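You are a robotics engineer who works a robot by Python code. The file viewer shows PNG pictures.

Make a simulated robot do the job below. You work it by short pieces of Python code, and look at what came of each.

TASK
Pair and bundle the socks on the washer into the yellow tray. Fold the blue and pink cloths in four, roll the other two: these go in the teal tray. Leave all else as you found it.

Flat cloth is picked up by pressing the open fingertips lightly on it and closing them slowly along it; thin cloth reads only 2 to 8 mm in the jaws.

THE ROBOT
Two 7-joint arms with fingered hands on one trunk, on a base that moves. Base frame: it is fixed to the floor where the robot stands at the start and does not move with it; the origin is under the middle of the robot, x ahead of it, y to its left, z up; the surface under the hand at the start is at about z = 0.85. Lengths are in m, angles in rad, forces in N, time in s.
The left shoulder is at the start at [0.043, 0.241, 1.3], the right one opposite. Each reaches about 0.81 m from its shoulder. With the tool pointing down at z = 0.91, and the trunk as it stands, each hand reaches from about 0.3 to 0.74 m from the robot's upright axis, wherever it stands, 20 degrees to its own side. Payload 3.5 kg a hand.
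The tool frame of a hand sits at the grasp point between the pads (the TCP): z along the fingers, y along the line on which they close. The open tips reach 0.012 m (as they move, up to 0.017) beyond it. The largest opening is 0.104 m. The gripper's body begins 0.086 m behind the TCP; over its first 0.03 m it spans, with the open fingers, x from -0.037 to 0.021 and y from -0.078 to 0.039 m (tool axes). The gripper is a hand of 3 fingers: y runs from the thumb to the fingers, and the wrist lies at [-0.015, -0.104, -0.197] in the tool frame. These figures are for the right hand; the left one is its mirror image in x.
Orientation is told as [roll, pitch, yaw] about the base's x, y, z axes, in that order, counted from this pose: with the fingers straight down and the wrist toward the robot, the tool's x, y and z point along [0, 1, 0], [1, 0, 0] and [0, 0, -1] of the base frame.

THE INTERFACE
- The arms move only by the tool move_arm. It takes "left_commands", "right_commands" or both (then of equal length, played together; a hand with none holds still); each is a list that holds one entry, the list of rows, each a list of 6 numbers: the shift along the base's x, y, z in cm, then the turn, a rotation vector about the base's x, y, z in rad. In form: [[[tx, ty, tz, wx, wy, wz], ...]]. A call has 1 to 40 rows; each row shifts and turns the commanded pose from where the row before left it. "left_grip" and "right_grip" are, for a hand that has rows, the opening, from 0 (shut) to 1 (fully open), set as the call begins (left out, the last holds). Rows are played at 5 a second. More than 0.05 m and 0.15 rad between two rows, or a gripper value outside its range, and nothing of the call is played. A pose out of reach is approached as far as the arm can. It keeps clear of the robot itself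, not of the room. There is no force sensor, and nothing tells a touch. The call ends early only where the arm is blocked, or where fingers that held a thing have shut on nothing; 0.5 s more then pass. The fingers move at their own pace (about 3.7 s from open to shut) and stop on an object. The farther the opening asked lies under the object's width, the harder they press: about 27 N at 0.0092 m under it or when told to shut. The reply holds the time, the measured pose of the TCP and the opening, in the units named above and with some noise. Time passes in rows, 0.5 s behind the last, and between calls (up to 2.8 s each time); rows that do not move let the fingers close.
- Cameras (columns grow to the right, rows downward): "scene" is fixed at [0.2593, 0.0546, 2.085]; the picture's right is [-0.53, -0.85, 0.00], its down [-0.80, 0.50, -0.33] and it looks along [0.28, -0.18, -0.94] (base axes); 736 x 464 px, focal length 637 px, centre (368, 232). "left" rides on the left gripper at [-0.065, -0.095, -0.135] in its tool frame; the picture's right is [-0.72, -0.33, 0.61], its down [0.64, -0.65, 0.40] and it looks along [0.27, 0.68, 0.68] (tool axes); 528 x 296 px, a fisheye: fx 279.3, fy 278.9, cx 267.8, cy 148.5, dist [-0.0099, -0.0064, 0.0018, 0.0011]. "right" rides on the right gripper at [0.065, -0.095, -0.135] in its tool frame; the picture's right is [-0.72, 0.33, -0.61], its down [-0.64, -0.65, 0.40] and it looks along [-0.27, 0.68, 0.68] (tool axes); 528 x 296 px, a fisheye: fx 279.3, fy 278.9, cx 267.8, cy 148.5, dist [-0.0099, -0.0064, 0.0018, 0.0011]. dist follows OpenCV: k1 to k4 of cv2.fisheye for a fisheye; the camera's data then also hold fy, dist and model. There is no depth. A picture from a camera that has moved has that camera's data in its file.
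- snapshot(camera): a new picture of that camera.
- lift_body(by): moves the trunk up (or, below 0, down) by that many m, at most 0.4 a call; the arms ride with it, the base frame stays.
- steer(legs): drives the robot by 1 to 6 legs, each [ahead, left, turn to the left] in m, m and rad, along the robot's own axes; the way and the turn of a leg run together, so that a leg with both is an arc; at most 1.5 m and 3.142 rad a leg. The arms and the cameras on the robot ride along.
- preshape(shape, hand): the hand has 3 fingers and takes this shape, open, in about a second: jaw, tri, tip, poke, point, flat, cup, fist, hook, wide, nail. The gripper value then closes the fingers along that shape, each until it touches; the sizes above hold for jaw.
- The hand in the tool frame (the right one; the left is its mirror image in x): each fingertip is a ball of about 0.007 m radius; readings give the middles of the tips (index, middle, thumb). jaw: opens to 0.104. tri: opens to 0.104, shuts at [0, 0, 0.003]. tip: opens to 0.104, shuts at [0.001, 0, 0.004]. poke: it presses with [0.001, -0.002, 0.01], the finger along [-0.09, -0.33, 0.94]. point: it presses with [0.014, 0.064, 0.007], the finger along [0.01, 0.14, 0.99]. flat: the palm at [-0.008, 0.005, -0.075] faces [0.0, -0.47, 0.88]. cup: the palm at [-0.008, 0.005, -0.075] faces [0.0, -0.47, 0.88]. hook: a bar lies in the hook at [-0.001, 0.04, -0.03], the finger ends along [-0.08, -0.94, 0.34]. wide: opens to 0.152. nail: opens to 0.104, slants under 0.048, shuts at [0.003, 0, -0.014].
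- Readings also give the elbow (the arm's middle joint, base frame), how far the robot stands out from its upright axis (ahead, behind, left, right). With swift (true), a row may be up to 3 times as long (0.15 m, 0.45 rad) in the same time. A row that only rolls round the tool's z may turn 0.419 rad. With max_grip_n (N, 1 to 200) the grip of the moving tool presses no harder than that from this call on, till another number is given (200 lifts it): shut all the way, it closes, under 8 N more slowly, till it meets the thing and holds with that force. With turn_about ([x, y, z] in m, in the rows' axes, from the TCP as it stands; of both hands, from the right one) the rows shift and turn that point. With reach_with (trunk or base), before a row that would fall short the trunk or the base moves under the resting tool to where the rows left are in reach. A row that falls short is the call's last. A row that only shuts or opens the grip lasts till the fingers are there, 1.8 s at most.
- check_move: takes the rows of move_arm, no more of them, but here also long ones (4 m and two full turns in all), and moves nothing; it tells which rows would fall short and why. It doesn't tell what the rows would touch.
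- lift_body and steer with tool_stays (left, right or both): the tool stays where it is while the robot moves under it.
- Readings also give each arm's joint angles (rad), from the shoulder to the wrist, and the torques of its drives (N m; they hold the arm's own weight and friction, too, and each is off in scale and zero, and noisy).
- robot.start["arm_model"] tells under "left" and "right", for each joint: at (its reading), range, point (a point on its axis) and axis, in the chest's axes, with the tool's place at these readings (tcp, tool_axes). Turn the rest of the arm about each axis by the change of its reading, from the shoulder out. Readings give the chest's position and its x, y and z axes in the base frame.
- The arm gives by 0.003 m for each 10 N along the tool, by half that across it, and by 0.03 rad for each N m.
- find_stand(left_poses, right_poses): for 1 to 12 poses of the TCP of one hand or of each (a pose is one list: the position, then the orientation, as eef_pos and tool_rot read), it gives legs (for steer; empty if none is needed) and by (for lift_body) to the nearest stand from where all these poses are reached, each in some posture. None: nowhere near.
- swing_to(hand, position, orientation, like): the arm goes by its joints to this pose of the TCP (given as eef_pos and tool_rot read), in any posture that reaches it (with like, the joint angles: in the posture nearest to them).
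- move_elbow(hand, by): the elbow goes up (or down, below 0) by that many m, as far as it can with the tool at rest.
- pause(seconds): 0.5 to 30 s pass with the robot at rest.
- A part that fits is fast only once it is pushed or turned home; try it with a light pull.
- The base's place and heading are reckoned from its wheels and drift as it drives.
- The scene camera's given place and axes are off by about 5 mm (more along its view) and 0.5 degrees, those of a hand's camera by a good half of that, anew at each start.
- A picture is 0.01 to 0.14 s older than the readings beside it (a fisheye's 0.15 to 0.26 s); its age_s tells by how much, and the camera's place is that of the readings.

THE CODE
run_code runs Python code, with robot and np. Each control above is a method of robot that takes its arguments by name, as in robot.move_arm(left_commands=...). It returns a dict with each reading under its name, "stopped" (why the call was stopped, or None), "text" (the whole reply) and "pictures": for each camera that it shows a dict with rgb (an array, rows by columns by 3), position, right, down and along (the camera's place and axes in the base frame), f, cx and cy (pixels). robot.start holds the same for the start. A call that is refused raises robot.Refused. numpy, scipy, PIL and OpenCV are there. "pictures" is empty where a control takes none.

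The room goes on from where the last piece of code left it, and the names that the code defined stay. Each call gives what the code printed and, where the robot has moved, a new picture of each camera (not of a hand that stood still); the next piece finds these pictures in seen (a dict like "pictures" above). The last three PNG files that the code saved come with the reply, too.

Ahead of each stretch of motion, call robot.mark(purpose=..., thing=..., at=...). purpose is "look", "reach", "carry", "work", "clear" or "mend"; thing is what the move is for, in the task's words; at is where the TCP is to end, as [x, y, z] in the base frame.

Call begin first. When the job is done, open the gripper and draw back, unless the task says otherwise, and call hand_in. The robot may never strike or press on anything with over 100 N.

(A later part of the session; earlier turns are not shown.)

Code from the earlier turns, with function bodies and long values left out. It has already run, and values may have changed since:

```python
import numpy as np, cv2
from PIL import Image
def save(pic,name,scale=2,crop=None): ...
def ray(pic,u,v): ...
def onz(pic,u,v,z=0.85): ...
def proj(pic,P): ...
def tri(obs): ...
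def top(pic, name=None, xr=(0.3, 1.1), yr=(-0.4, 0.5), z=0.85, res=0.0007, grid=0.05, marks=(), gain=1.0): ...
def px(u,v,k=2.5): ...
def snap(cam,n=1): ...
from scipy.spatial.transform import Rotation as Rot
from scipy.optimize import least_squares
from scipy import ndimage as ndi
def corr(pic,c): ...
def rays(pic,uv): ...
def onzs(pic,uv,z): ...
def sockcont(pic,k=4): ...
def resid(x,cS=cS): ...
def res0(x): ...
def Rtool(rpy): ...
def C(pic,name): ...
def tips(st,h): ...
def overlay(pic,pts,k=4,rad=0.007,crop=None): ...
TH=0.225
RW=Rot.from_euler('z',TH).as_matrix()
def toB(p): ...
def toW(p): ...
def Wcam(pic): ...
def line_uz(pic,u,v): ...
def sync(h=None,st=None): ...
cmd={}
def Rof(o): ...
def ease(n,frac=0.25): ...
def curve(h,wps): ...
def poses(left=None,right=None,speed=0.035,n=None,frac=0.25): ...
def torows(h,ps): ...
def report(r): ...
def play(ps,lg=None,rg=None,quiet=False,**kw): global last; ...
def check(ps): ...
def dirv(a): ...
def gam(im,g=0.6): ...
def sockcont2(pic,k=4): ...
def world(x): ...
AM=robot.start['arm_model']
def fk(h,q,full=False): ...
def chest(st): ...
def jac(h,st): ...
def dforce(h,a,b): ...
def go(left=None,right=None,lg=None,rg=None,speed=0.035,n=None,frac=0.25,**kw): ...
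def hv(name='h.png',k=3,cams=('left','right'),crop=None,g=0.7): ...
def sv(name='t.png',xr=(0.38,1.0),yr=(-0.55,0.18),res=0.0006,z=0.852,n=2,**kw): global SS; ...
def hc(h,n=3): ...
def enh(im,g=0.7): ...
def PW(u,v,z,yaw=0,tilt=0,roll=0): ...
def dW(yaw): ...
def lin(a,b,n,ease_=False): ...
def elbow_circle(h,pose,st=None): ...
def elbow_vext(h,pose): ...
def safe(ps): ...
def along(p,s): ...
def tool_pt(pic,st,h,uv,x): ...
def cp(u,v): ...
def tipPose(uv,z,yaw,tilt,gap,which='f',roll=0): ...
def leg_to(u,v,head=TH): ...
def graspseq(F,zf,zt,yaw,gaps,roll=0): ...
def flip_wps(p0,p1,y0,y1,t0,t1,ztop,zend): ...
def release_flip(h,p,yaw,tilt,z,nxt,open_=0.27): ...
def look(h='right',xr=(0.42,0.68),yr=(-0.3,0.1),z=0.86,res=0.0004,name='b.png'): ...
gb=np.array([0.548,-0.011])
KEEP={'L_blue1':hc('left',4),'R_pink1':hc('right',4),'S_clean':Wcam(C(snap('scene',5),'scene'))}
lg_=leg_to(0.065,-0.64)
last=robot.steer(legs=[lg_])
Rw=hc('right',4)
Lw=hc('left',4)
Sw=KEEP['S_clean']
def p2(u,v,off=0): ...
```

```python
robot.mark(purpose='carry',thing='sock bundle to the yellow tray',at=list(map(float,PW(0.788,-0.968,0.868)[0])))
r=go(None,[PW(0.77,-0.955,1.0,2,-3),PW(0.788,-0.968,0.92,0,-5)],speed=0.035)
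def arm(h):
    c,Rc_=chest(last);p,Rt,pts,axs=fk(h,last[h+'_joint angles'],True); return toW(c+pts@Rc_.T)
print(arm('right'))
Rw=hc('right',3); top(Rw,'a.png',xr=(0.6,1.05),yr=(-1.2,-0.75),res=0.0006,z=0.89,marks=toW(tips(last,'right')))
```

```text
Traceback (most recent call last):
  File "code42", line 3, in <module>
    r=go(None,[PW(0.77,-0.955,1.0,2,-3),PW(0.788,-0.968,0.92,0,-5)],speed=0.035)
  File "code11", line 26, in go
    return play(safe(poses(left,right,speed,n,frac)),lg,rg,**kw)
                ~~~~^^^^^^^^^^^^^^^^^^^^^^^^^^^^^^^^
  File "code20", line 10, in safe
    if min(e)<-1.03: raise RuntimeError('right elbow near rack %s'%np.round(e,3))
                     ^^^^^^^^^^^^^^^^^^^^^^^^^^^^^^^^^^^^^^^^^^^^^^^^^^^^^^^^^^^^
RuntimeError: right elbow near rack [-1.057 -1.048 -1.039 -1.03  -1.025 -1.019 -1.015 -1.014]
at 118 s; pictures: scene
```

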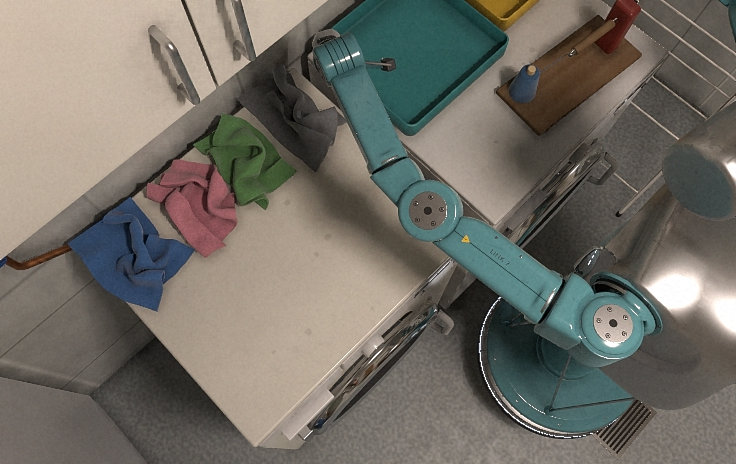

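```python
def safe(ps):
    t=check(ps)
    if 'short' in t or 'would' in t: raise RuntimeError(t)
    if 'left' in ps:
        e=[elbow_vext('left',p) for p in ps['left']]
        if max(e)>0.35 and max(e)>elbow_vext('left',cmd['left'])+0.003: raise RuntimeError('left elbow near cupboard %s'%np.round(e,3))
    if 'right' in ps:
        e=[elbow_vext('right',p) for p in ps['right']]
        if min(e)<-1.07: raise RuntimeError('right elbow near rack %s'%np.round(e,3))
    for h in ps:
        for p in ps[h]:
            w=elbow_circle(h,p)[5]
            if w[0]>0.59 and w[2]>1.32: raise RuntimeError('wrist near cabinet %s'%w)
    return ps
def arm(h):
    c,Rc_=chest(last);p,Rt,pts,axs=fk(h,last[h+'_joint angles'],True); return toW(c+pts@Rc_.T)
robot.mark(purpose='carry',thing='sock bundle to the yellow tray',at=list(map(float,PW(0.788,-0.968,0.868)[0])))
r=go(None,[PW(0.77,-0.955,1.0,2,-3),PW(0.788,-0.968,0.92,0,-5)],speed=0.035)
print(arm('right'))
Rw=hc('right',3); top(Rw,'a.png',xr=(0.6,1.05),yr=(-1.2,-0.75),res=0.0006,z=0.89,marks=toW(tips(last,'right')))
```

```text
t 120.0 stopped None
  l [ 0.8753 -0.2578  1.0202] W [ 0.7957 -0.4466] err mm [-0.1  0.1 -0.1] rot [0. 0. 0.] gap 0.0365 tipz [1.0157 1.0175 1.0186] tq [17.96, 0.17, 3.89, 1.94, 0.13, 0.54, 0.06]
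  r [ 0.9838 -0.7682  0.9203] W [ 0.7876 -0.9683] err mm [-0.3 -0.4  0.3] rot [ 0.    -0.002 -0.003] gap 0.0104 tipz [0.9179 0.9175 0.9156] tq [14.96, 1.94, 4.76, 1.39, -0.11, 0.46, 0.08]
  rows 8 wall 33 s
[[ 0.1354 -0.7853  1.1571]
 [ 0.1345 -0.8523  1.1571]
 [ 0.2051 -0.9064  1.1406]
 [ 0.3878 -1.0109  1.1074]
 [ 0.4808 -1.0203  1.1024]
 [ 0.6662 -0.9827  1.1076]
 [ 0.7031 -0.9827  1.0669]]
at 120 s; pictures: scene, right, a.png
```

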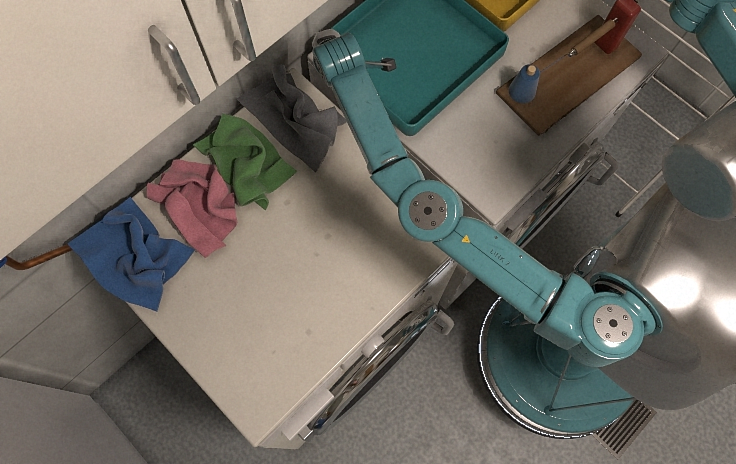

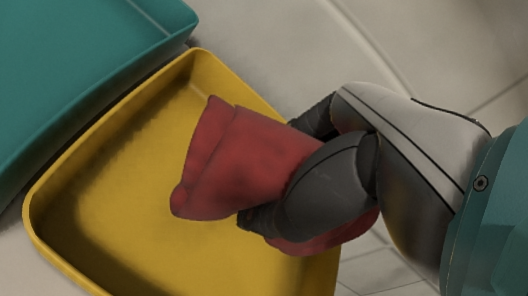

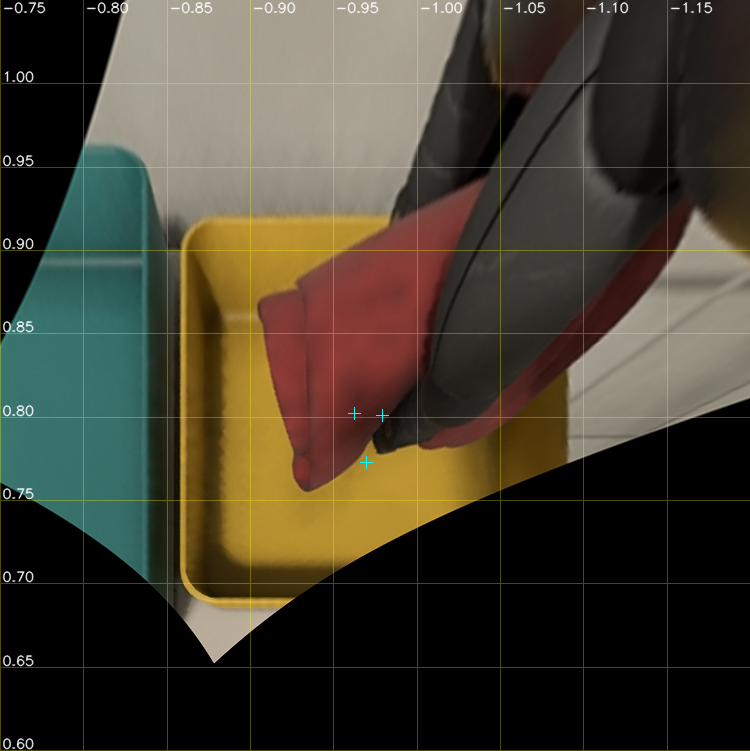

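```python
r=go(None,[PW(0.795,-0.972,0.869,0,-5)],speed=0.018)
robot.mark(purpose='clear',thing='sock bundle',at=list(map(float,PW(0.77,-0.95,0.98)[0])))
r=play({'right':[PW(0.795,-0.972,0.869+0.0003*i,0,-5) for i in range(13)]},rg=0.92)
hv('a.png',k=2.5,cams=('right',))
r=go(None,[PW(0.795,-0.972,0.92,0,-5),PW(0.76,-0.95,1.0,0,0)],speed=0.03)
Rw=hc('right',3); top(Rw,'b.png',xr=(0.6,1.05),yr=(-1.2,-0.75),res=0.0006,z=0.875,marks=toW(tips(last,'right')))
```

```text
t 123.5 stopped None
  l [ 0.8752 -0.2577  1.0203] W [ 0.7956 -0.4465] err mm [-0.2  0.2  0. ] rot [0. 0. 0.] gap 0.0365 tipz [1.0158 1.0176 1.0187] tq [17.74, 0.0, 3.69, 1.9, 0.14, 0.54, 0.05]
  r [ 0.9915 -0.7698  0.8693] W [ 0.7948 -0.9716] err mm [-0.3  0.3  0.3] rot [ 0.    -0.002 -0.003] gap 0.0104 tipz [0.8669 0.8665 0.8646] tq [14.62, 2.14, 3.79, 1.33, -0.04, 0.48, 0.06]
  rows 4 wall 19 s
t 126.7 stopped None
  l [ 0.8753 -0.2577  1.0202] W [ 0.7957 -0.4465] err mm [-0.1  0.2 -0.1] rot [0. 0. 0.] gap 0.0365 tipz [1.0157 1.0175 1.0186] tq [17.83, 0.01, 3.93, 1.9, 0.15, 0.5, 0.05]
  r [ 0.9915 -0.7699  0.8722] W [ 0.7947 -0.9717] err mm [-0.3  0.2 -0.4] rot [-0.     0.    -0.003] gap 0.0963 tipz [0.8718 0.873  0.8643] tq [15.42, 1.65, 4.14, 1.01, 0.02, 0.52, 0.03]
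  rows 13 wall 25 s
t 128.3 stopped None
  l [ 0.8752 -0.2576  1.0202] W [ 0.7957 -0.4464] err mm [-0.2  0.3 -0.1] rot [ 0.    -0.     0.002] gap 0.0365 tipz [1.0157 1.0175 1.0186] tq [17.7, 0.0, 3.76, 2.13, 0.1, 0.5, 0.06]
  r [ 0.9521 -0.757   1.0001] W [ 0.7592 -0.9503] err mm [-0.7 -0.5  0.1] rot [-0.002 -0.003 -0.003] gap 0.0963 tipz [0.9953 0.9963 0.997 ] tq [15.23, 0.23, 5.0, 0.41, -0.01, 0.36, -0.03]
  rows 6 wall 3 s
at 128 s; pictures: scene, right, a.png, b.png
```

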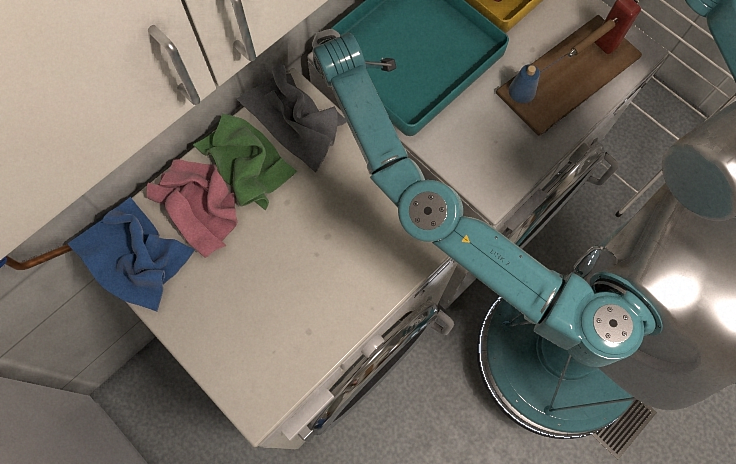

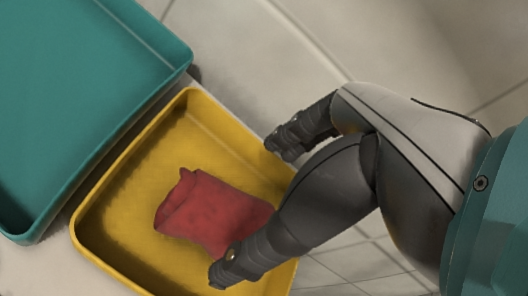

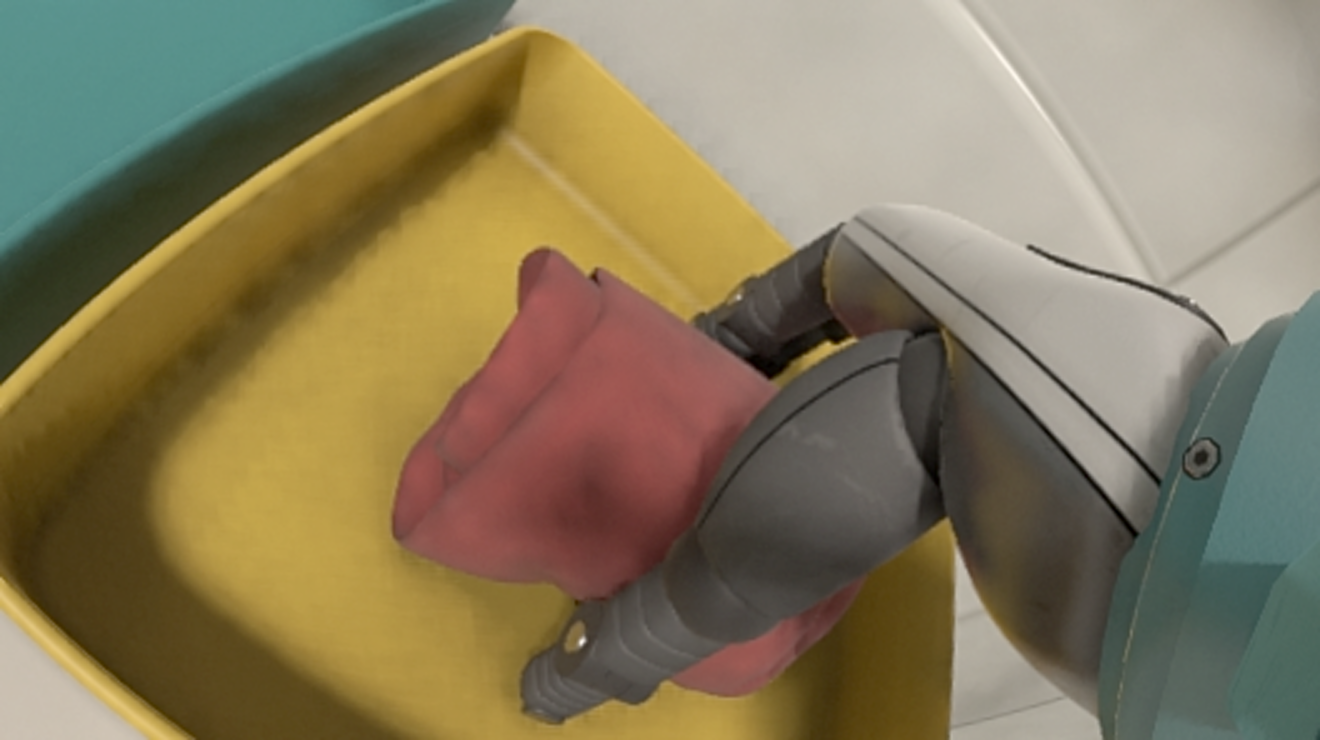

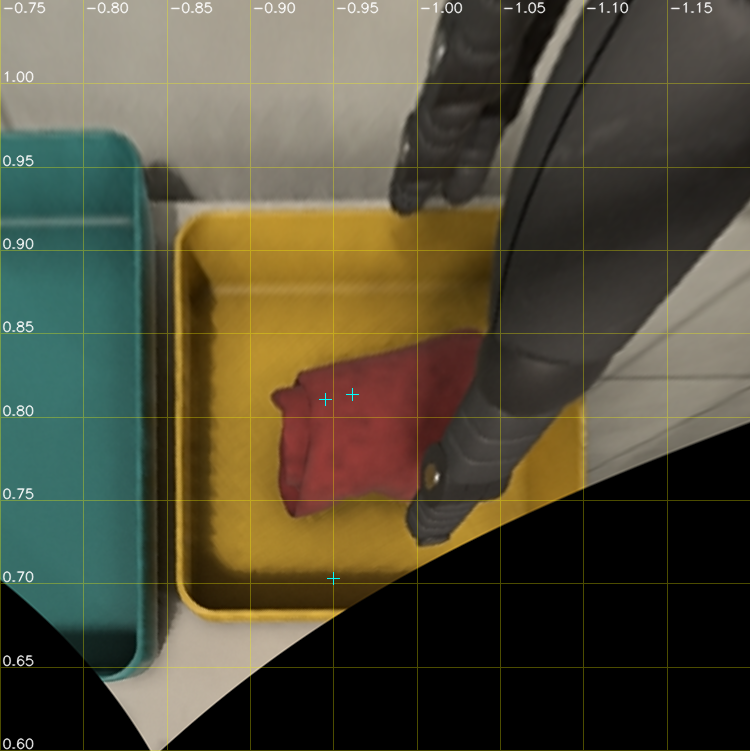

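```python
def chest_at(u,v,zc,head=0):
    x=np.interp(zc,[0.95,1.1615,1.3014,1.5],[0.115,0.0562,0.0197,-0.02]); pit=np.interp(zc,[0.95,1.1615,1.3014,1.5],[0.33,0.166,0.064,0.0])
    Rz=Rot.from_euler('z',TH+np.radians(head)).as_matrix()
    return toB([u,v,zc])+Rz@[x,0,0],Rz@Rot.from_euler('y',pit).as_matrix()
def ik(h,pose,ch,q0=None,ez=None):
    c,Rc_=ch; p=Rc_.T@(pose[0]-c); Rt=Rc_.T@pose[1]; lo,hi=np.array(AM[h]['range']).T
    q=np.array(q0 if q0 is not None else [1.2,0.6,-1.0,1.6,1.0,-1.4,0.0])
    def f(q):
        a,B,pts,_=fk(h,q,True); el=(c+Rc_@pts[3])[2]; zz=ez if ez is not None else (c[2]+(c+Rc_@pts[5])[2])/2-0.03
        return np.r_[(a-p)*10,Rot.from_matrix(B@Rt.T).as_rotvec()*3,0.15*(el-zz)]
    s=least_squares(f,np.clip(q,lo+0.04,hi-0.04),bounds=(lo+0.03,hi-0.03),max_nfev=60)
    return s.x,np.linalg.norm(s.fun[:6]),toW(c+Rc_@fk(h,s.x,True)[2][3])
def test(stand,items):
    ch=chest_at(*stand)
    for nm,h,P in items:
        q,er,el=ik(h,P,ch); print('  %-8s %s err %.3f q4 %.2f q6 %.2f q2 %.2f q7 %.2f elbow %s'%(nm,h[0],er,q[3],q[5],q[1],q[6],el.round(2)))
vc=-0.1
fetch=[('fetch','left',PW(0.76,0.078,0.862,-30)),('fetch','right',PW(0.80,-0.013,0.862,25))]
work=[('hang','left',PW(0.70,vc+0.11,1.12,-30,-10)),('hang','right',PW(0.70,vc-0.11,1.12,30,-10)),('near','left',PW(0.47,vc+0.11,0.865,-30)),('near','right',PW(0.47,vc-0.11,0.865,30)),('far','left',PW(0.69,vc+0.11,0.87,-30,30)),('far','right',PW(0.69,vc-0.11,0.87,30,30))]
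for s_ in [(0.095,-0.08,1.06),(0.095,-0.08,1.10)]: print(s_); test(s_,fetch)
for s_ in [(0.095,-0.08,1.16),(0.095,-0.08,1.22),(0.095,-0.08,1.28)]: print(s_); test(s_,work)
S_=KEEP['S_clean']; top(S_,'a.png',xr=(0.68,1.02),yr=(-0.22,0.18),res=0.0003,z=0.853,grid=0.02,gain=1.3)
top(KEEP['L_blue1'],'b.png',xr=(0.68,1.02),yr=(-0.22,0.18),res=0.0003,z=0.853,grid=0.02,gain=1.3)
```

```text
(0.095, -0.08, 1.06)
  fetch    l err 0.000 q4 1.41 q6 -1.06 q2 0.63 q7 0.28 elbow [0.46 0.32 1.03]
  fetch    r err 0.000 q4 0.61 q6 -1.11 q2 -0.19 q7 0.33 elbow [ 0.49 -0.24  1.03]
(0.095, -0.08, 1.1)
  fetch    l err 0.000 q4 1.34 q6 -0.99 q2 0.59 q7 0.24 elbow [0.45 0.31 1.05]
  fetch    r err 0.000 q4 0.34 q6 -1.00 q2 -0.33 q7 0.15 elbow [ 0.47 -0.2   1.06]
(0.095, -0.08, 1.16)
  hang     l err 0.000 q4 1.60 q6 -1.20 q2 0.58 q7 0.53 elbow [0.44 0.3  1.2 ]
  hang     r err 0.000 q4 1.62 q6 -1.17 q2 0.69 q7 0.46 elbow [ 0.42 -0.49  1.2 ]
  near     l err 0.000 q4 2.45 q6 -1.30 q2 0.79 q7 1.25 elbow [0.39 0.35 1.08]
  near     r err 0.027 q4 2.48 q6 -1.21 q2 0.96 q7 1.13 elbow [ 0.35 -0.55  1.08]
  far      l err 0.000 q4 0.82 q6 -1.47 q2 0.12 q7 0.14 elbow [0.47 0.17 1.1 ]
  far      r err 0.000 q4 0.91 q6 -1.47 q2 0.24 q7 0.12 elbow [ 0.47 -0.36  1.1 ]
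(0.095, -0.08, 1.22)
  hang     l err 0.000 q4 1.60 q6 -1.09 q2 0.59 q7 0.54 elbow [0.42 0.31 1.23]
  hang     r err 0.000 q4 1.62 q6 -1.06 q2 0.69 q7 0.46 elbow [ 0.41 -0.49  1.23]
  near     l err 0.000 q4 2.30 q6 -1.17 q2 0.77 q7 1.22 elbow [0.37 0.35 1.11]
  near     r err 0.000 q4 2.33 q6 -1.10 q2 0.93 q7 1.10 elbow [ 0.33 -0.54  1.11]
  far      l err 0.000 q4 0.39 q6 -1.38 q2 -0.11 q7 -0.13 elbow [0.44 0.11 1.13]
  far      r err 0.000 q4 0.59 q6 -1.38 q2 0.08 q7 -0.07 elbow [ 0.44 -0.32  1.13]
(0.095, -0.08, 1.28)
  hang     l err 0.000 q4 1.55 q6 -0.98 q2 0.58 q7 0.53 elbow [0.41 0.3  1.26]
  hang     r err 0.000 q4 1.58 q6 -0.95 q2 0.68 q7 0.45 elbow [ 0.39 -0.49  1.26]
  near     l err 0.000 q4 2.10 q6 -1.03 q2 0.73 q7 1.20 elbow [0.34 0.34 1.14]
  near     r err 0.000 q4 2.13 q6 -0.96 q2 0.87 q7 1.07 elbow [ 0.31 -0.53  1.14]
  far      l err 0.225 q4 0.20 q6 -1.15 q2 -0.15 q7 -0.19 elbow [0.42 0.09 1.19]
  far      r err 0.161 q4 0.20 q6 -1.18 q2 -0.10 q7 -0.28 elbow [ 0.42 -0.27  1.18]
at 128 s; pictures: a.png, b.png
```

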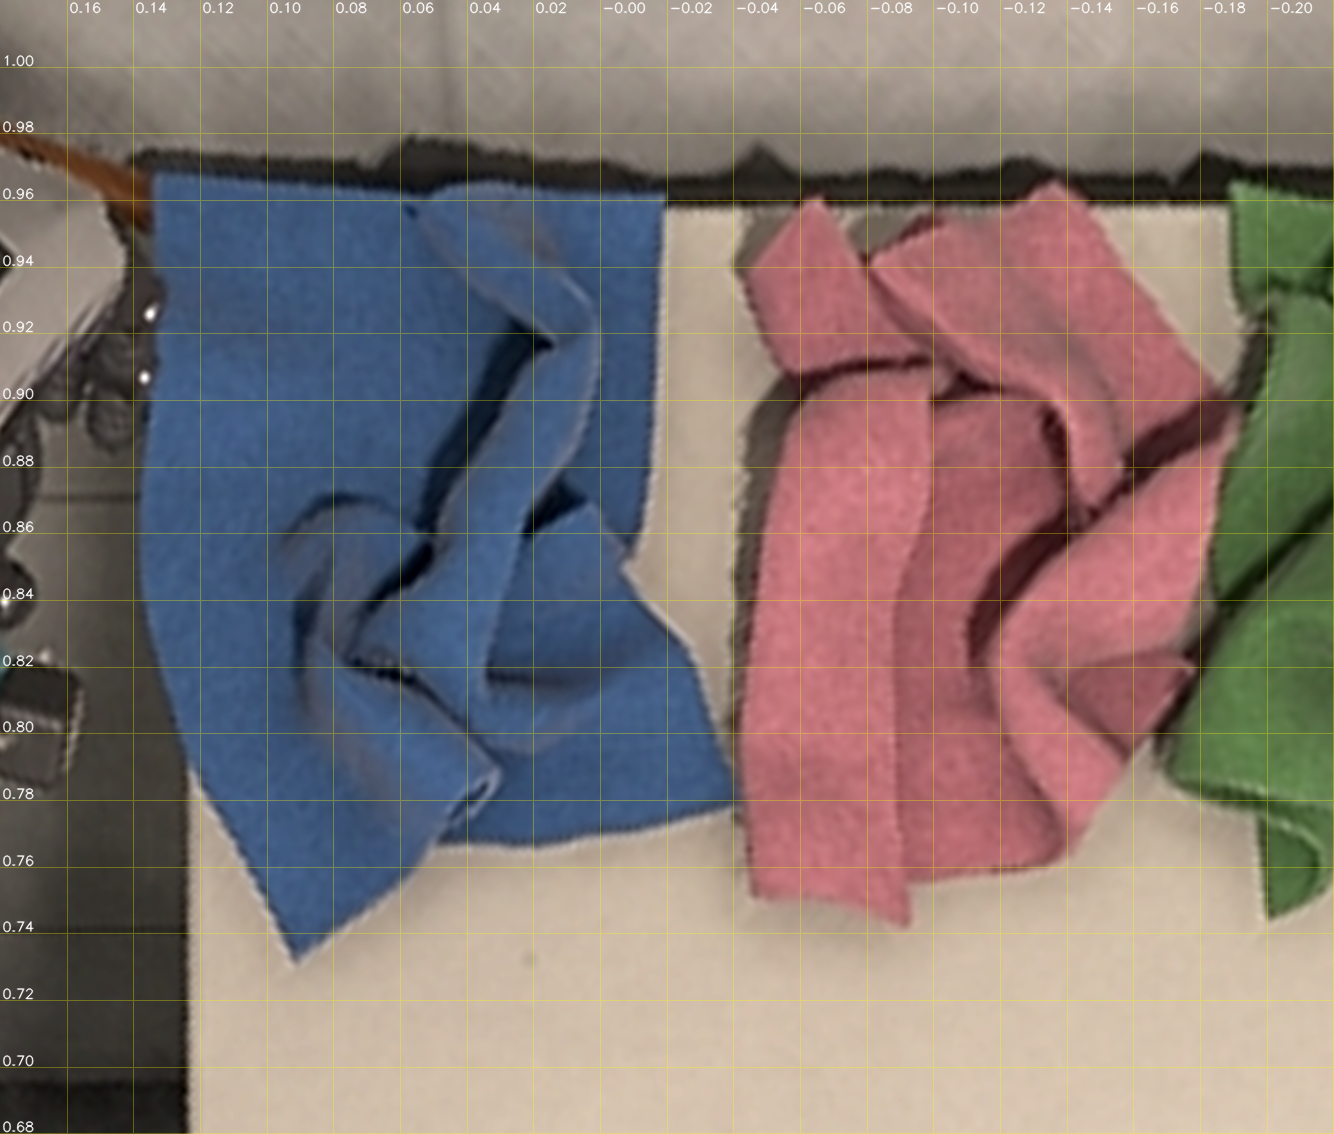

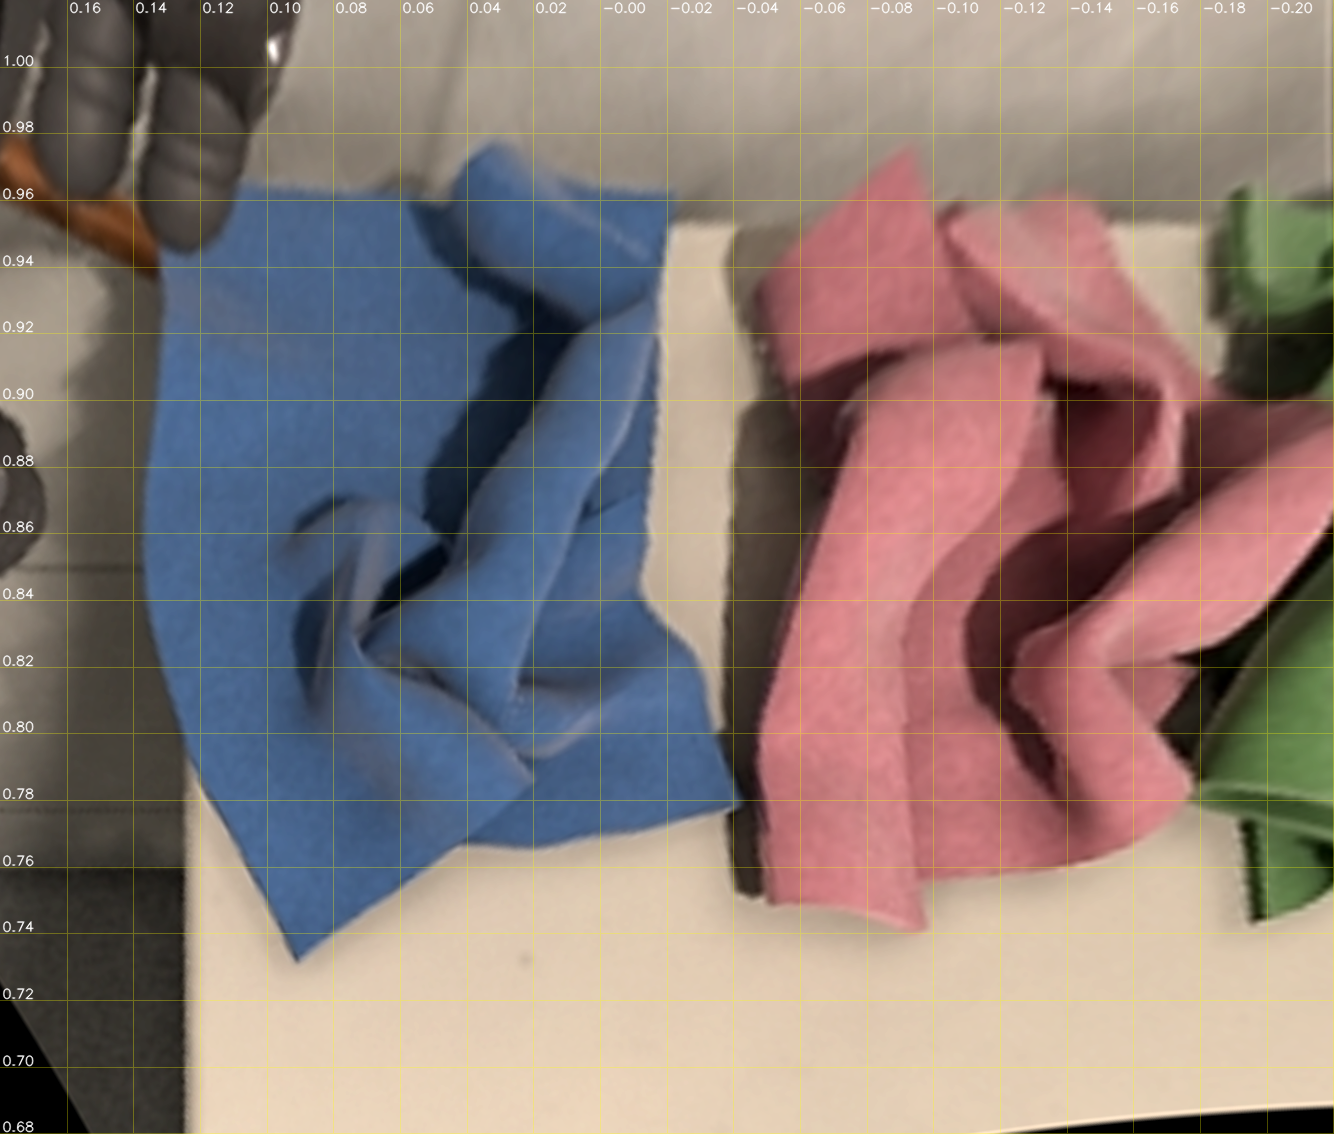

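```python
stand=(0.095,-0.06,1.1607,10)
test(stand,fetch)
def base_T(x,y,h): return Rot.from_euler('z',h).as_matrix(),np.array([x,y,0.])
def pre_drive(P,stand):
    Rn,tn=base_T(*last['robot x, y, heading']); Rf,tf=base_T(*toB([stand[0],stand[1],0])[:2],TH+np.radians(stand[3]))
    return (Rn@Rf.T@(P[0]-tf)+tn,Rn@Rf.T@P[1])
Pl,Pr=pre_drive(PW(0.72,0.085,0.99,-30),stand),pre_drive(PW(0.75,-0.04,0.99,28),stand)
print(toW(Pl[0]),toW(Pr[0]))
robot.mark(purpose='reach',thing='blue cloth',at=list(map(float,PW(0.80,-0.013,0.862)[0])))
r=go([Pl],[Pr],lg=0.25,rg=0.25,speed=0.042)
lg_=leg_to(stand[0],stand[1],TH+np.radians(stand[3])); print(lg_)
last=robot.steer(legs=[lg_]); sync(); report(last); print(last['robot x, y, heading'],toW(np.r_[last['robot x, y, heading'][:2],0]),toW(last['left_elbow']),toW(last['right_elbow']))
```

```text
fetch    l err 0.000 q4 0.77 q6 -0.89 q2 0.10 q7 -0.08 elbow [0.42 0.24 1.08]
  fetch    r err 0.000 q4 0.85 q6 -0.94 q2 0.17 q7 0.49 elbow [ 0.5  -0.26  1.08]
[ 0.698  -0.5843  0.99  ] [ 0.7041 -0.7127  0.99  ]
t 130.4 stopped None
  l [ 0.8102 -0.4136  0.9899] W [ 0.6975 -0.5839] err mm [-0.5  0.3 -0.1] rot [-0.003  0.001  0.001] gap 0.0246 tipz [0.9858 0.9874 0.9867] tq [15.64, -0.47, 6.52, 1.07, 0.04, 0.63, 0.03]
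  r [ 0.8447 -0.5374  0.9904] W [ 0.7035 -0.7123] err mm [-0.7  0.3  0.4] rot [-0.003 -0.002 -0.004] gap 0.0251 tipz [0.9857 0.9863 0.9872] tq [14.31, 0.58, 6.15, 0.6, -0.17, 0.39, 0.01]
  rows 8 wall 2 s
[0.0825138051669341, 0.5462029101074857, 0.18753292519943296]
t 133.8 stopped None
  l [0.6814 0.238  0.9897] W [0.7173 0.08  ] err mm [0. 0. 0.] rot [0. 0. 0.] gap 0.0246 tipz [0.9856 0.9872 0.9865] tq [16.38, 0.09, 6.2, 1.49, -0.01, 0.56, 0.05]
  r [0.7397 0.1231 0.9901] W [ 0.7485 -0.045 ] err mm [0. 0. 0.] rot [0. 0. 0.] gap 0.0251 tipz [0.9862 0.986  0.987 ] tq [14.56, -0.06, 5.91, 0.38, -0.26, 0.33, 0.03]
[0.1101, -0.05, 0.408] [ 0.0962 -0.0733  0.    ] [0.4062 0.2958 1.125 ] [ 0.5172 -0.34    1.136 ]
at 134 s; pictures: scene, right, left
```

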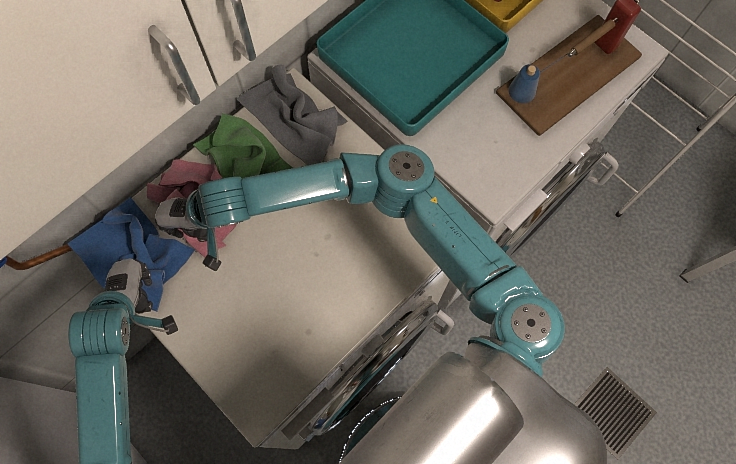

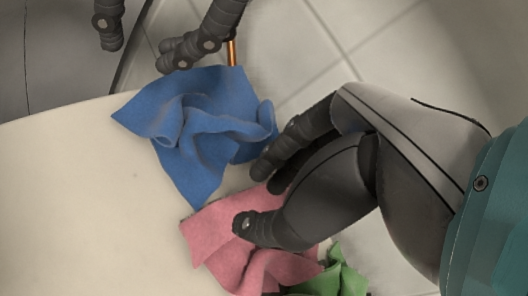

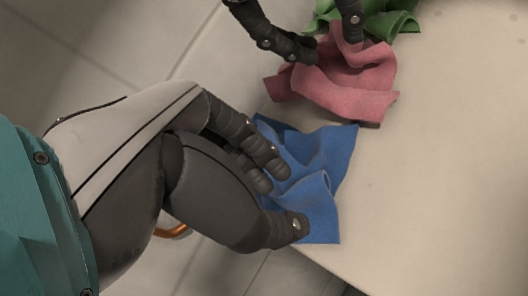

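```python
SWPOSE={k:KEEP['S_clean'][k] for k in('position','right','down','along')}
TH0=TH; T0=np.zeros(3)
def toB(p): return np.asarray(p,float)@RW.T+T0
def toW(p): return (np.asarray(p,float)-T0)@RW
def Wcam(pic):
    p=dict(pic)
    if pic.get('model')!='fisheye':
        p.update(SWPOSE); return p
    p['position']=toW(pic['position'])
    for k in('right','down','along'): p[k]=np.asarray(pic[k])@RW
    return p
def elbow_circle(h,pose,st=None):
    st=st or last
    c,Rc_=chest(st); m=AM[h]; P=np.array(m['point']); sh_=c+Rc_@P[1]
    l1=np.linalg.norm(P[3]-P[1]); l2=np.linalg.norm(P[5]-P[3])
    wl=np.array(m['tool_axes'])@(P[5]-np.array(m['tcp'])); w=pose[0]+pose[1]@wl
    D=np.linalg.norm(w-sh_); a=(l1**2-l2**2+D**2)/(2*D); rr=np.sqrt(max(l1**2-a*a,0)); n=(w-sh_)/D
    return toW(sh_+a*n),n@RW,rr,D,l1+l2,toW(w)
def leg_to(u,v,head=0):
    x,y,h=last['robot x, y, heading']; tgt=toB([u,v,0])[:2]; dth=TH+np.radians(head)-h
    dd=Rot.from_euler('z',-h-dth/2).as_matrix()[:2,:2]@(tgt-[x,y])
    if abs(dth)>1e-6: dd*= (dth/2)/np.sin(dth/2)
    return [float(dd[0]),float(dd[1]),float(dth)]
def spotmap(w,xr=(0.4,1.0),yr=(-0.5,0.15),res=0.001):
    im=top(w,None,xr=xr,yr=yr,res=res,z=0.85,grid=0).astype(float).mean(2)
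    return (ndi.gaussian_filter(im,3)/(ndi.median_filter(im,size=35)+1)-1)
def show_spots(ws,name):
    Image.fromarray(np.hstack([np.clip(200+spotmap(w)*1500,0,255).astype(np.uint8) for w in ws])).save(name)
Lw,Rw=hc('left',4),hc('right',4)
show_spots([KEEP['S_clean'],Lw,Rw],'t.png')
top(Lw,'a.png',xr=(0.68,1.02),yr=(-0.22,0.18),res=0.0003,z=0.853,grid=0.02,gain=1.3)
top(Rw,'b.png',xr=(0.68,1.02),yr=(-0.22,0.18),res=0.0003,z=0.853,grid=0.02,gain=1.1)
```

```text
at 134 s; pictures: t.png, a.png, b.png
```

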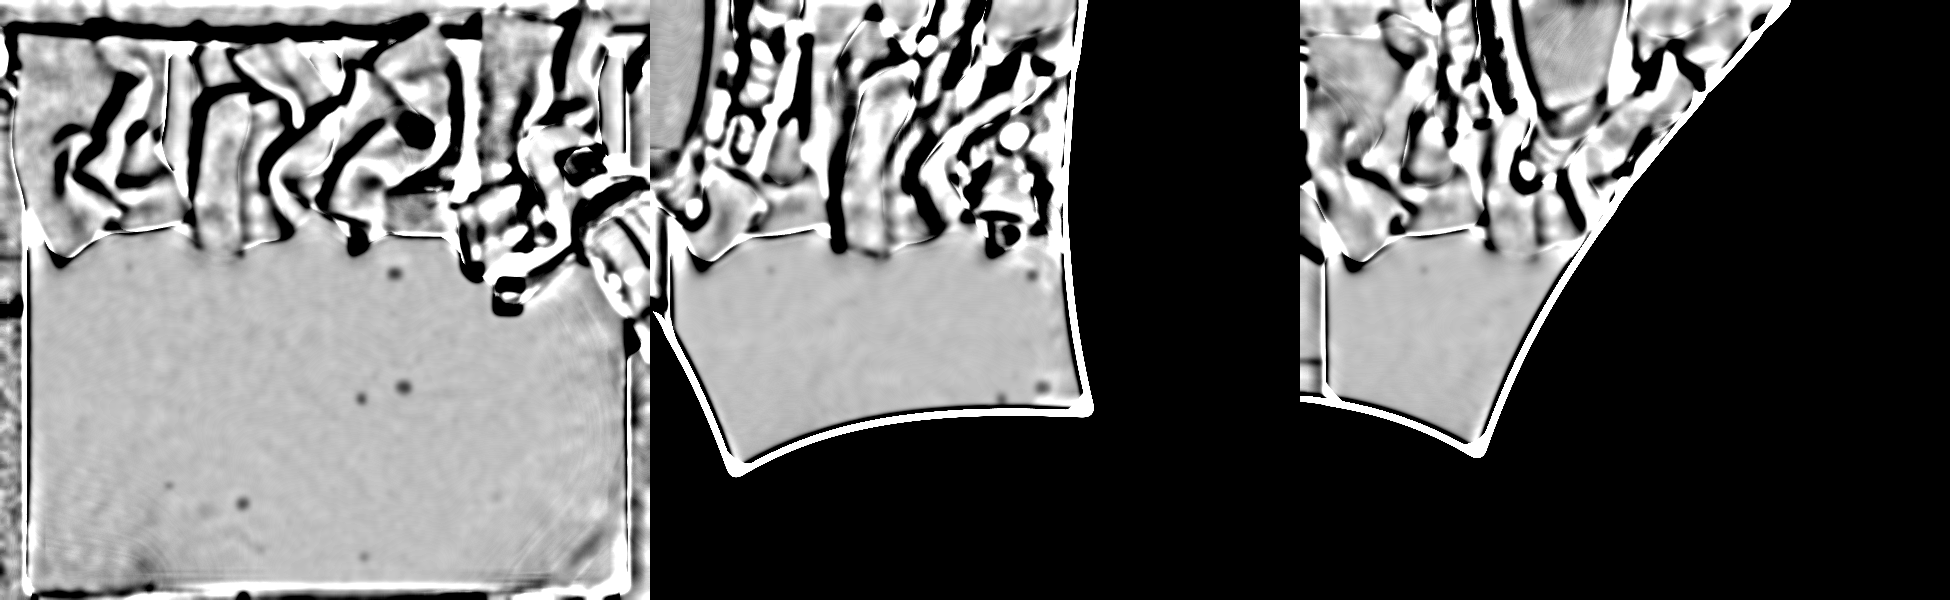

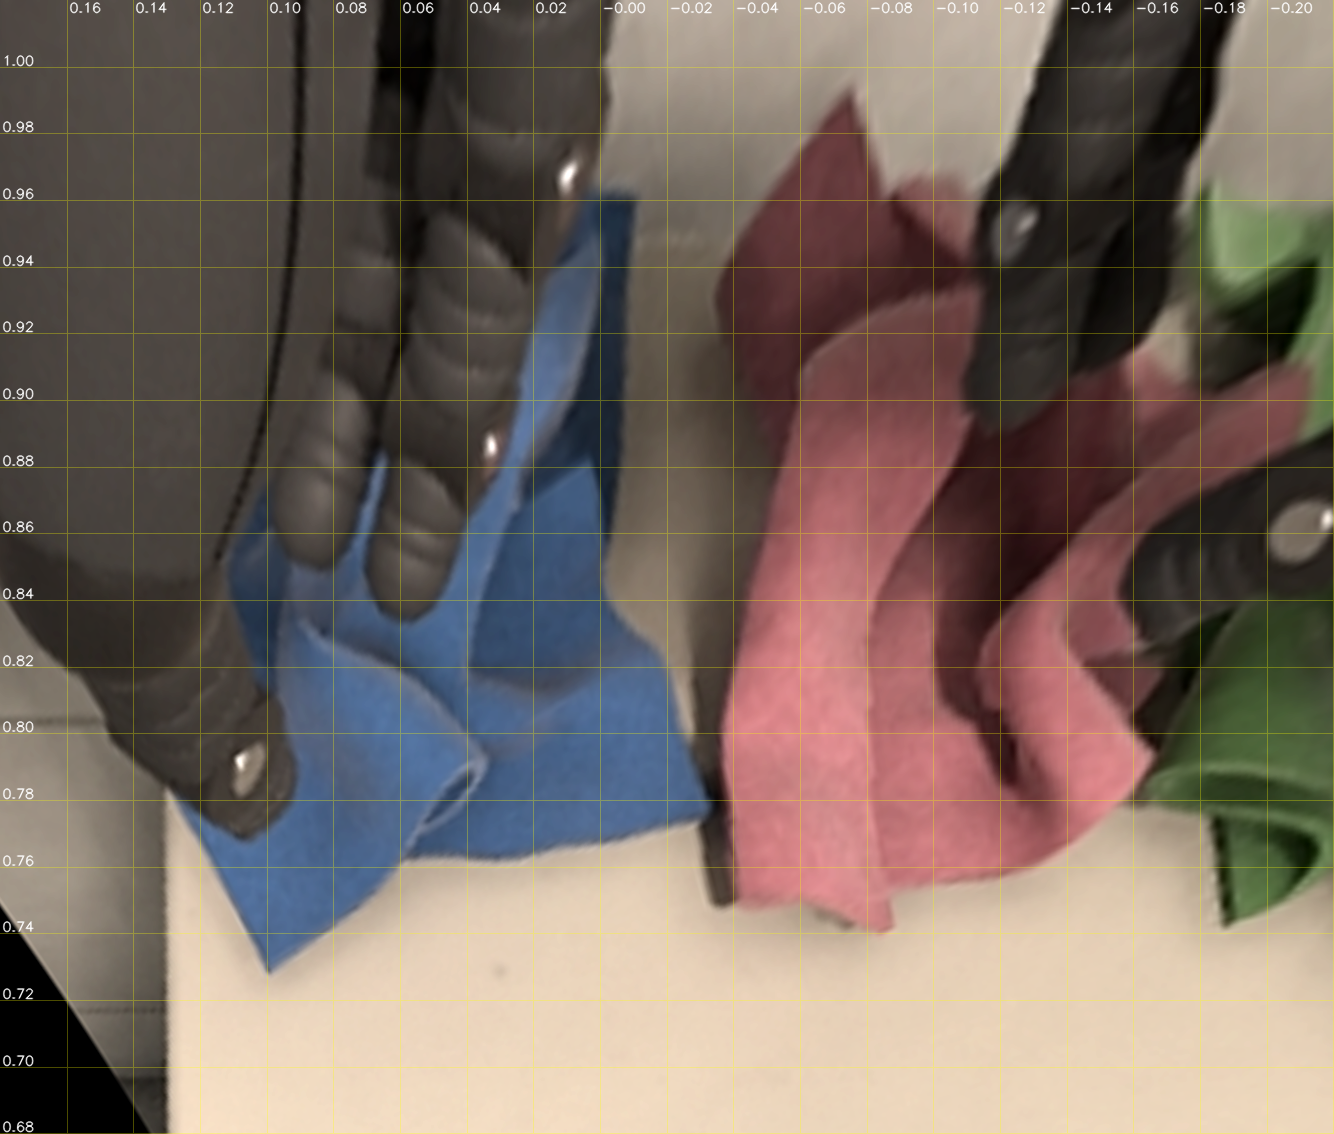

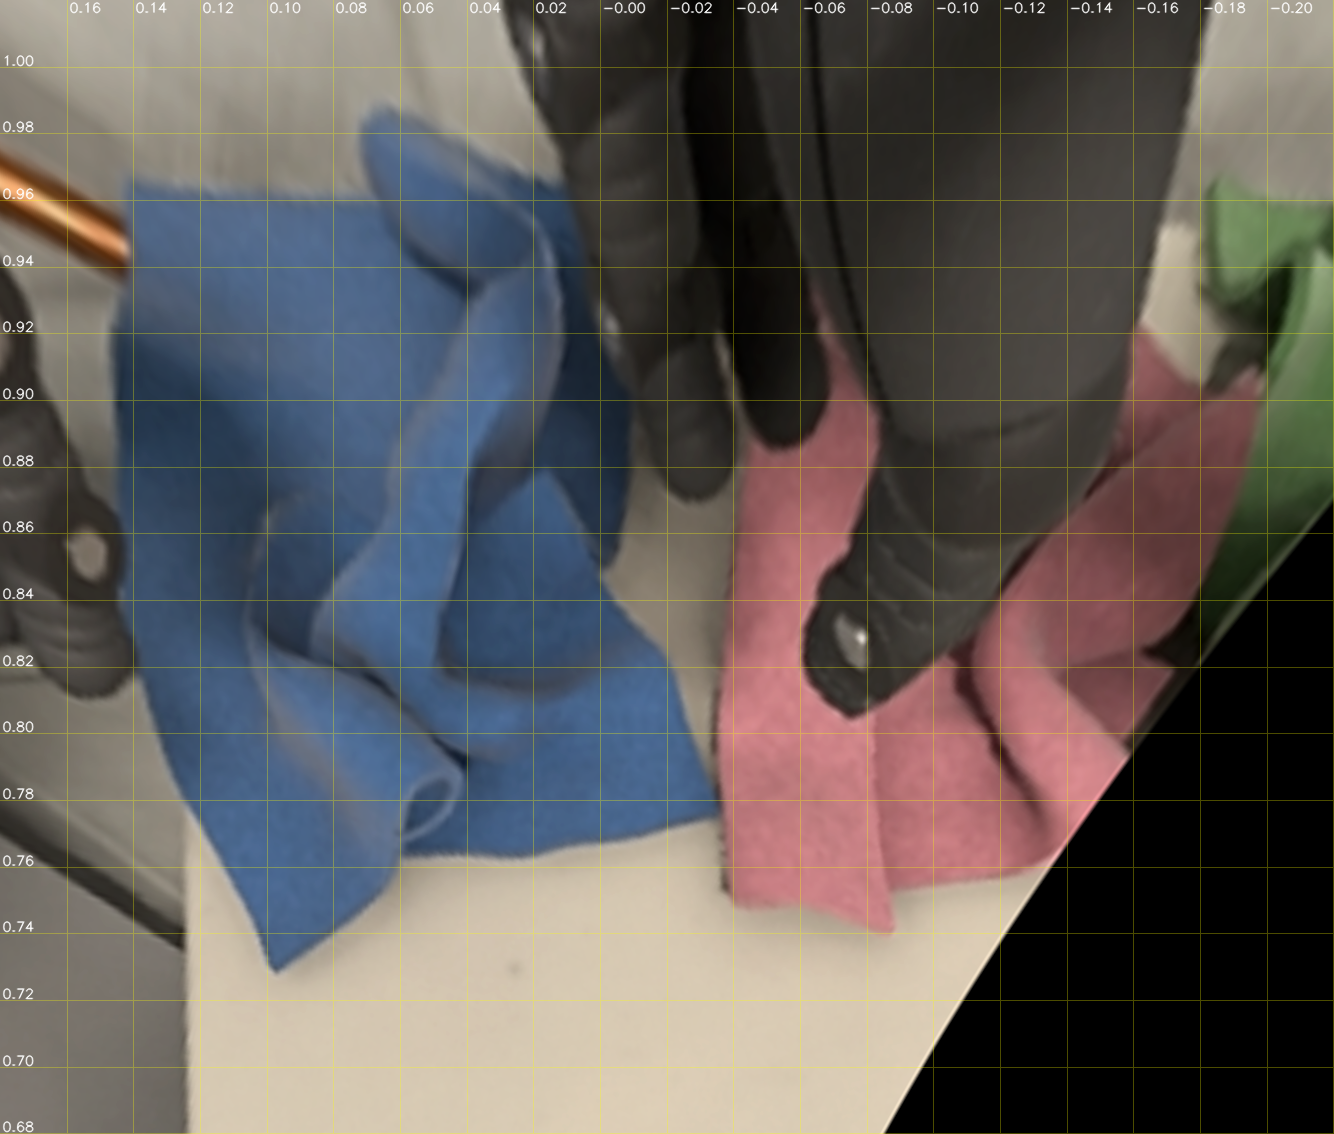

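```python
def spots(w,pred,rad=0.02,thr=-0.025):
    m=spotmap(w); val=top(w,None,xr=(0.4,1.0),yr=(-0.5,0.15),res=0.001,z=0.85,grid=0).astype(float); out=[]
    for p in pred:
        i,j=int(round((1.0-p[0])*1000)),int(round((0.15-p[1])*1000)); k=int(rad*1000)
        sub=m[max(i-k,0):i+k+1,max(j-k,0):j+k+1]
        if sub.shape!=(2*k+1,2*k+1) or val[i-k:i+k+1,j-k:j+k+1].min(2).min()<70 or sub.min()>thr or sub.min()<-0.16: out.append(None); continue
        a,b=np.unravel_index(sub.argmin(),sub.shape); ii,jj=np.mgrid[:2*k+1,:2*k+1]
        wt=np.clip(-sub+0.5*sub.min(),0,None)*(np.hypot(ii-a,jj-b)<9)
        out.append(np.array([1.0-(i-k+(wt*ii).sum()/wt.sum())/1000,0.15-(j-k+(wt*jj).sum()/wt.sum())/1000]))
    return out
LM=spots(KEEP['S_clean'],[(0.496,-0.092),(0.612,-0.253),(0.601,-0.211),(0.726,-0.244),(0.732,0.021),(0.443,-0.214),(0.514,-0.02)],rad=0.008,thr=-0.015); print(LM)
LM=[p for p in LM if p is not None]
def shift_frame(du,dv,dth=0,about=(0.6,-0.15)):
    """landmarks appear displaced by (du,dv,dth about 'about') in the present washer frame: move the frame with them"""
    global TH,RW,T0
    a=np.array([about[0],about[1],0]); pa=toB(a+[du,dv,0]); TH+=dth; RW=Rot.from_euler('z',TH).as_matrix(); T0=pa-RW@a
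def reloc(ws,rad=0.018,apply=True):
    A=[];B=[]
    for w in ws:
        for p,q in zip(LM,spots(w,LM,rad)):
            if q is not None: A.append(p);B.append(q)
    if not A: print('no spots'); return
    A=np.array(A);B=np.array(B);D=B-A; print(np.c_[A,D*1000].round(3))
    ok=np.linalg.norm(D-np.median(D,0),axis=1)<0.007; A,D=A[ok],D[ok]; c=A.mean(0); t_=D.mean(0); r_=A-c
    dth=(r_[:,0]*(D-t_)[:,1]-r_[:,1]*(D-t_)[:,0]).sum()/((r_**2).sum()+0.04)
    print('shift mm',t_*1000,'turn',dth)
    if apply: shift_frame(*t_,dth,c)
reloc([Lw,Rw],rad=0.013)
Lw,Rw=hc('left',2),hc('right',2); reloc([Lw,Rw],rad=0.01,apply=False)
GL=np.array([0.741,0.090])+0.0195*dW(-15); GR=np.array([0.7835,-0.029])+0.0195*dW(40)
ps=poses([PW(*GL,0.91,-16),PW(*GL,0.875,-15),PW(*GL,0.8625,-15)],[PW(*(GR+[0,0.004]),0.91,38),PW(*(GR+[0.002,0.004]),0.875,40),PW(*GR,0.8625,40)],speed=0.022)
r=play(safe(ps))
hv(k=4,crop=(150,90,380,296))
```

```text
[array([ 0.4966, -0.0925]), array([ 0.613 , -0.2536]), array([ 0.6015, -0.2111]), array([ 0.7266, -0.2444]), array([0.7336, 0.0213]), array([ 0.4436, -0.2139]), array([ 0.5147, -0.0185])]
[[ 0.613 -0.254 -0.231 10.268]
 [ 0.727 -0.244 -1.856 11.553]
 [ 0.734  0.021 -3.652  8.245]
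 [ 0.734  0.021 -3.23   5.229]]
shift mm [-2.2421  8.8239] turn 0.0037388382689216198
[[ 0.613 -0.254  1.508  3.833]
 [ 0.727 -0.244  0.103  3.534]
 [ 0.734  0.021 -0.899 -0.809]
 [ 0.734  0.021 -0.195 -3.615]]
shift mm [0.1293 0.7358] turn -0.0001698696103283321
t 136.1 stopped None
  l [0.7169 0.2602 0.8643] W [0.7599 0.0847] err mm [ 0.1 -0.3  1.8] rot [-0.    -0.002  0.002] gap 0.0246 tipz [0.8602 0.8618 0.8611] tq [14.86, -0.04, 4.24, 2.16, -0.1, 0.15, 0.06]
  r [0.7775 0.171  0.8645] W [ 0.7987 -0.016 ] err mm [0.1 0.5 2. ] rot [ 0.004 -0.003  0.   ] gap 0.026 tipz [0.8608 0.8605 0.8613] tq [12.91, 0.08, 3.05, 1.35, 0.09, -0.16, 0.03]
  rows 9 wall 4 s
at 136 s; pictures: scene, right, left, h.png
```

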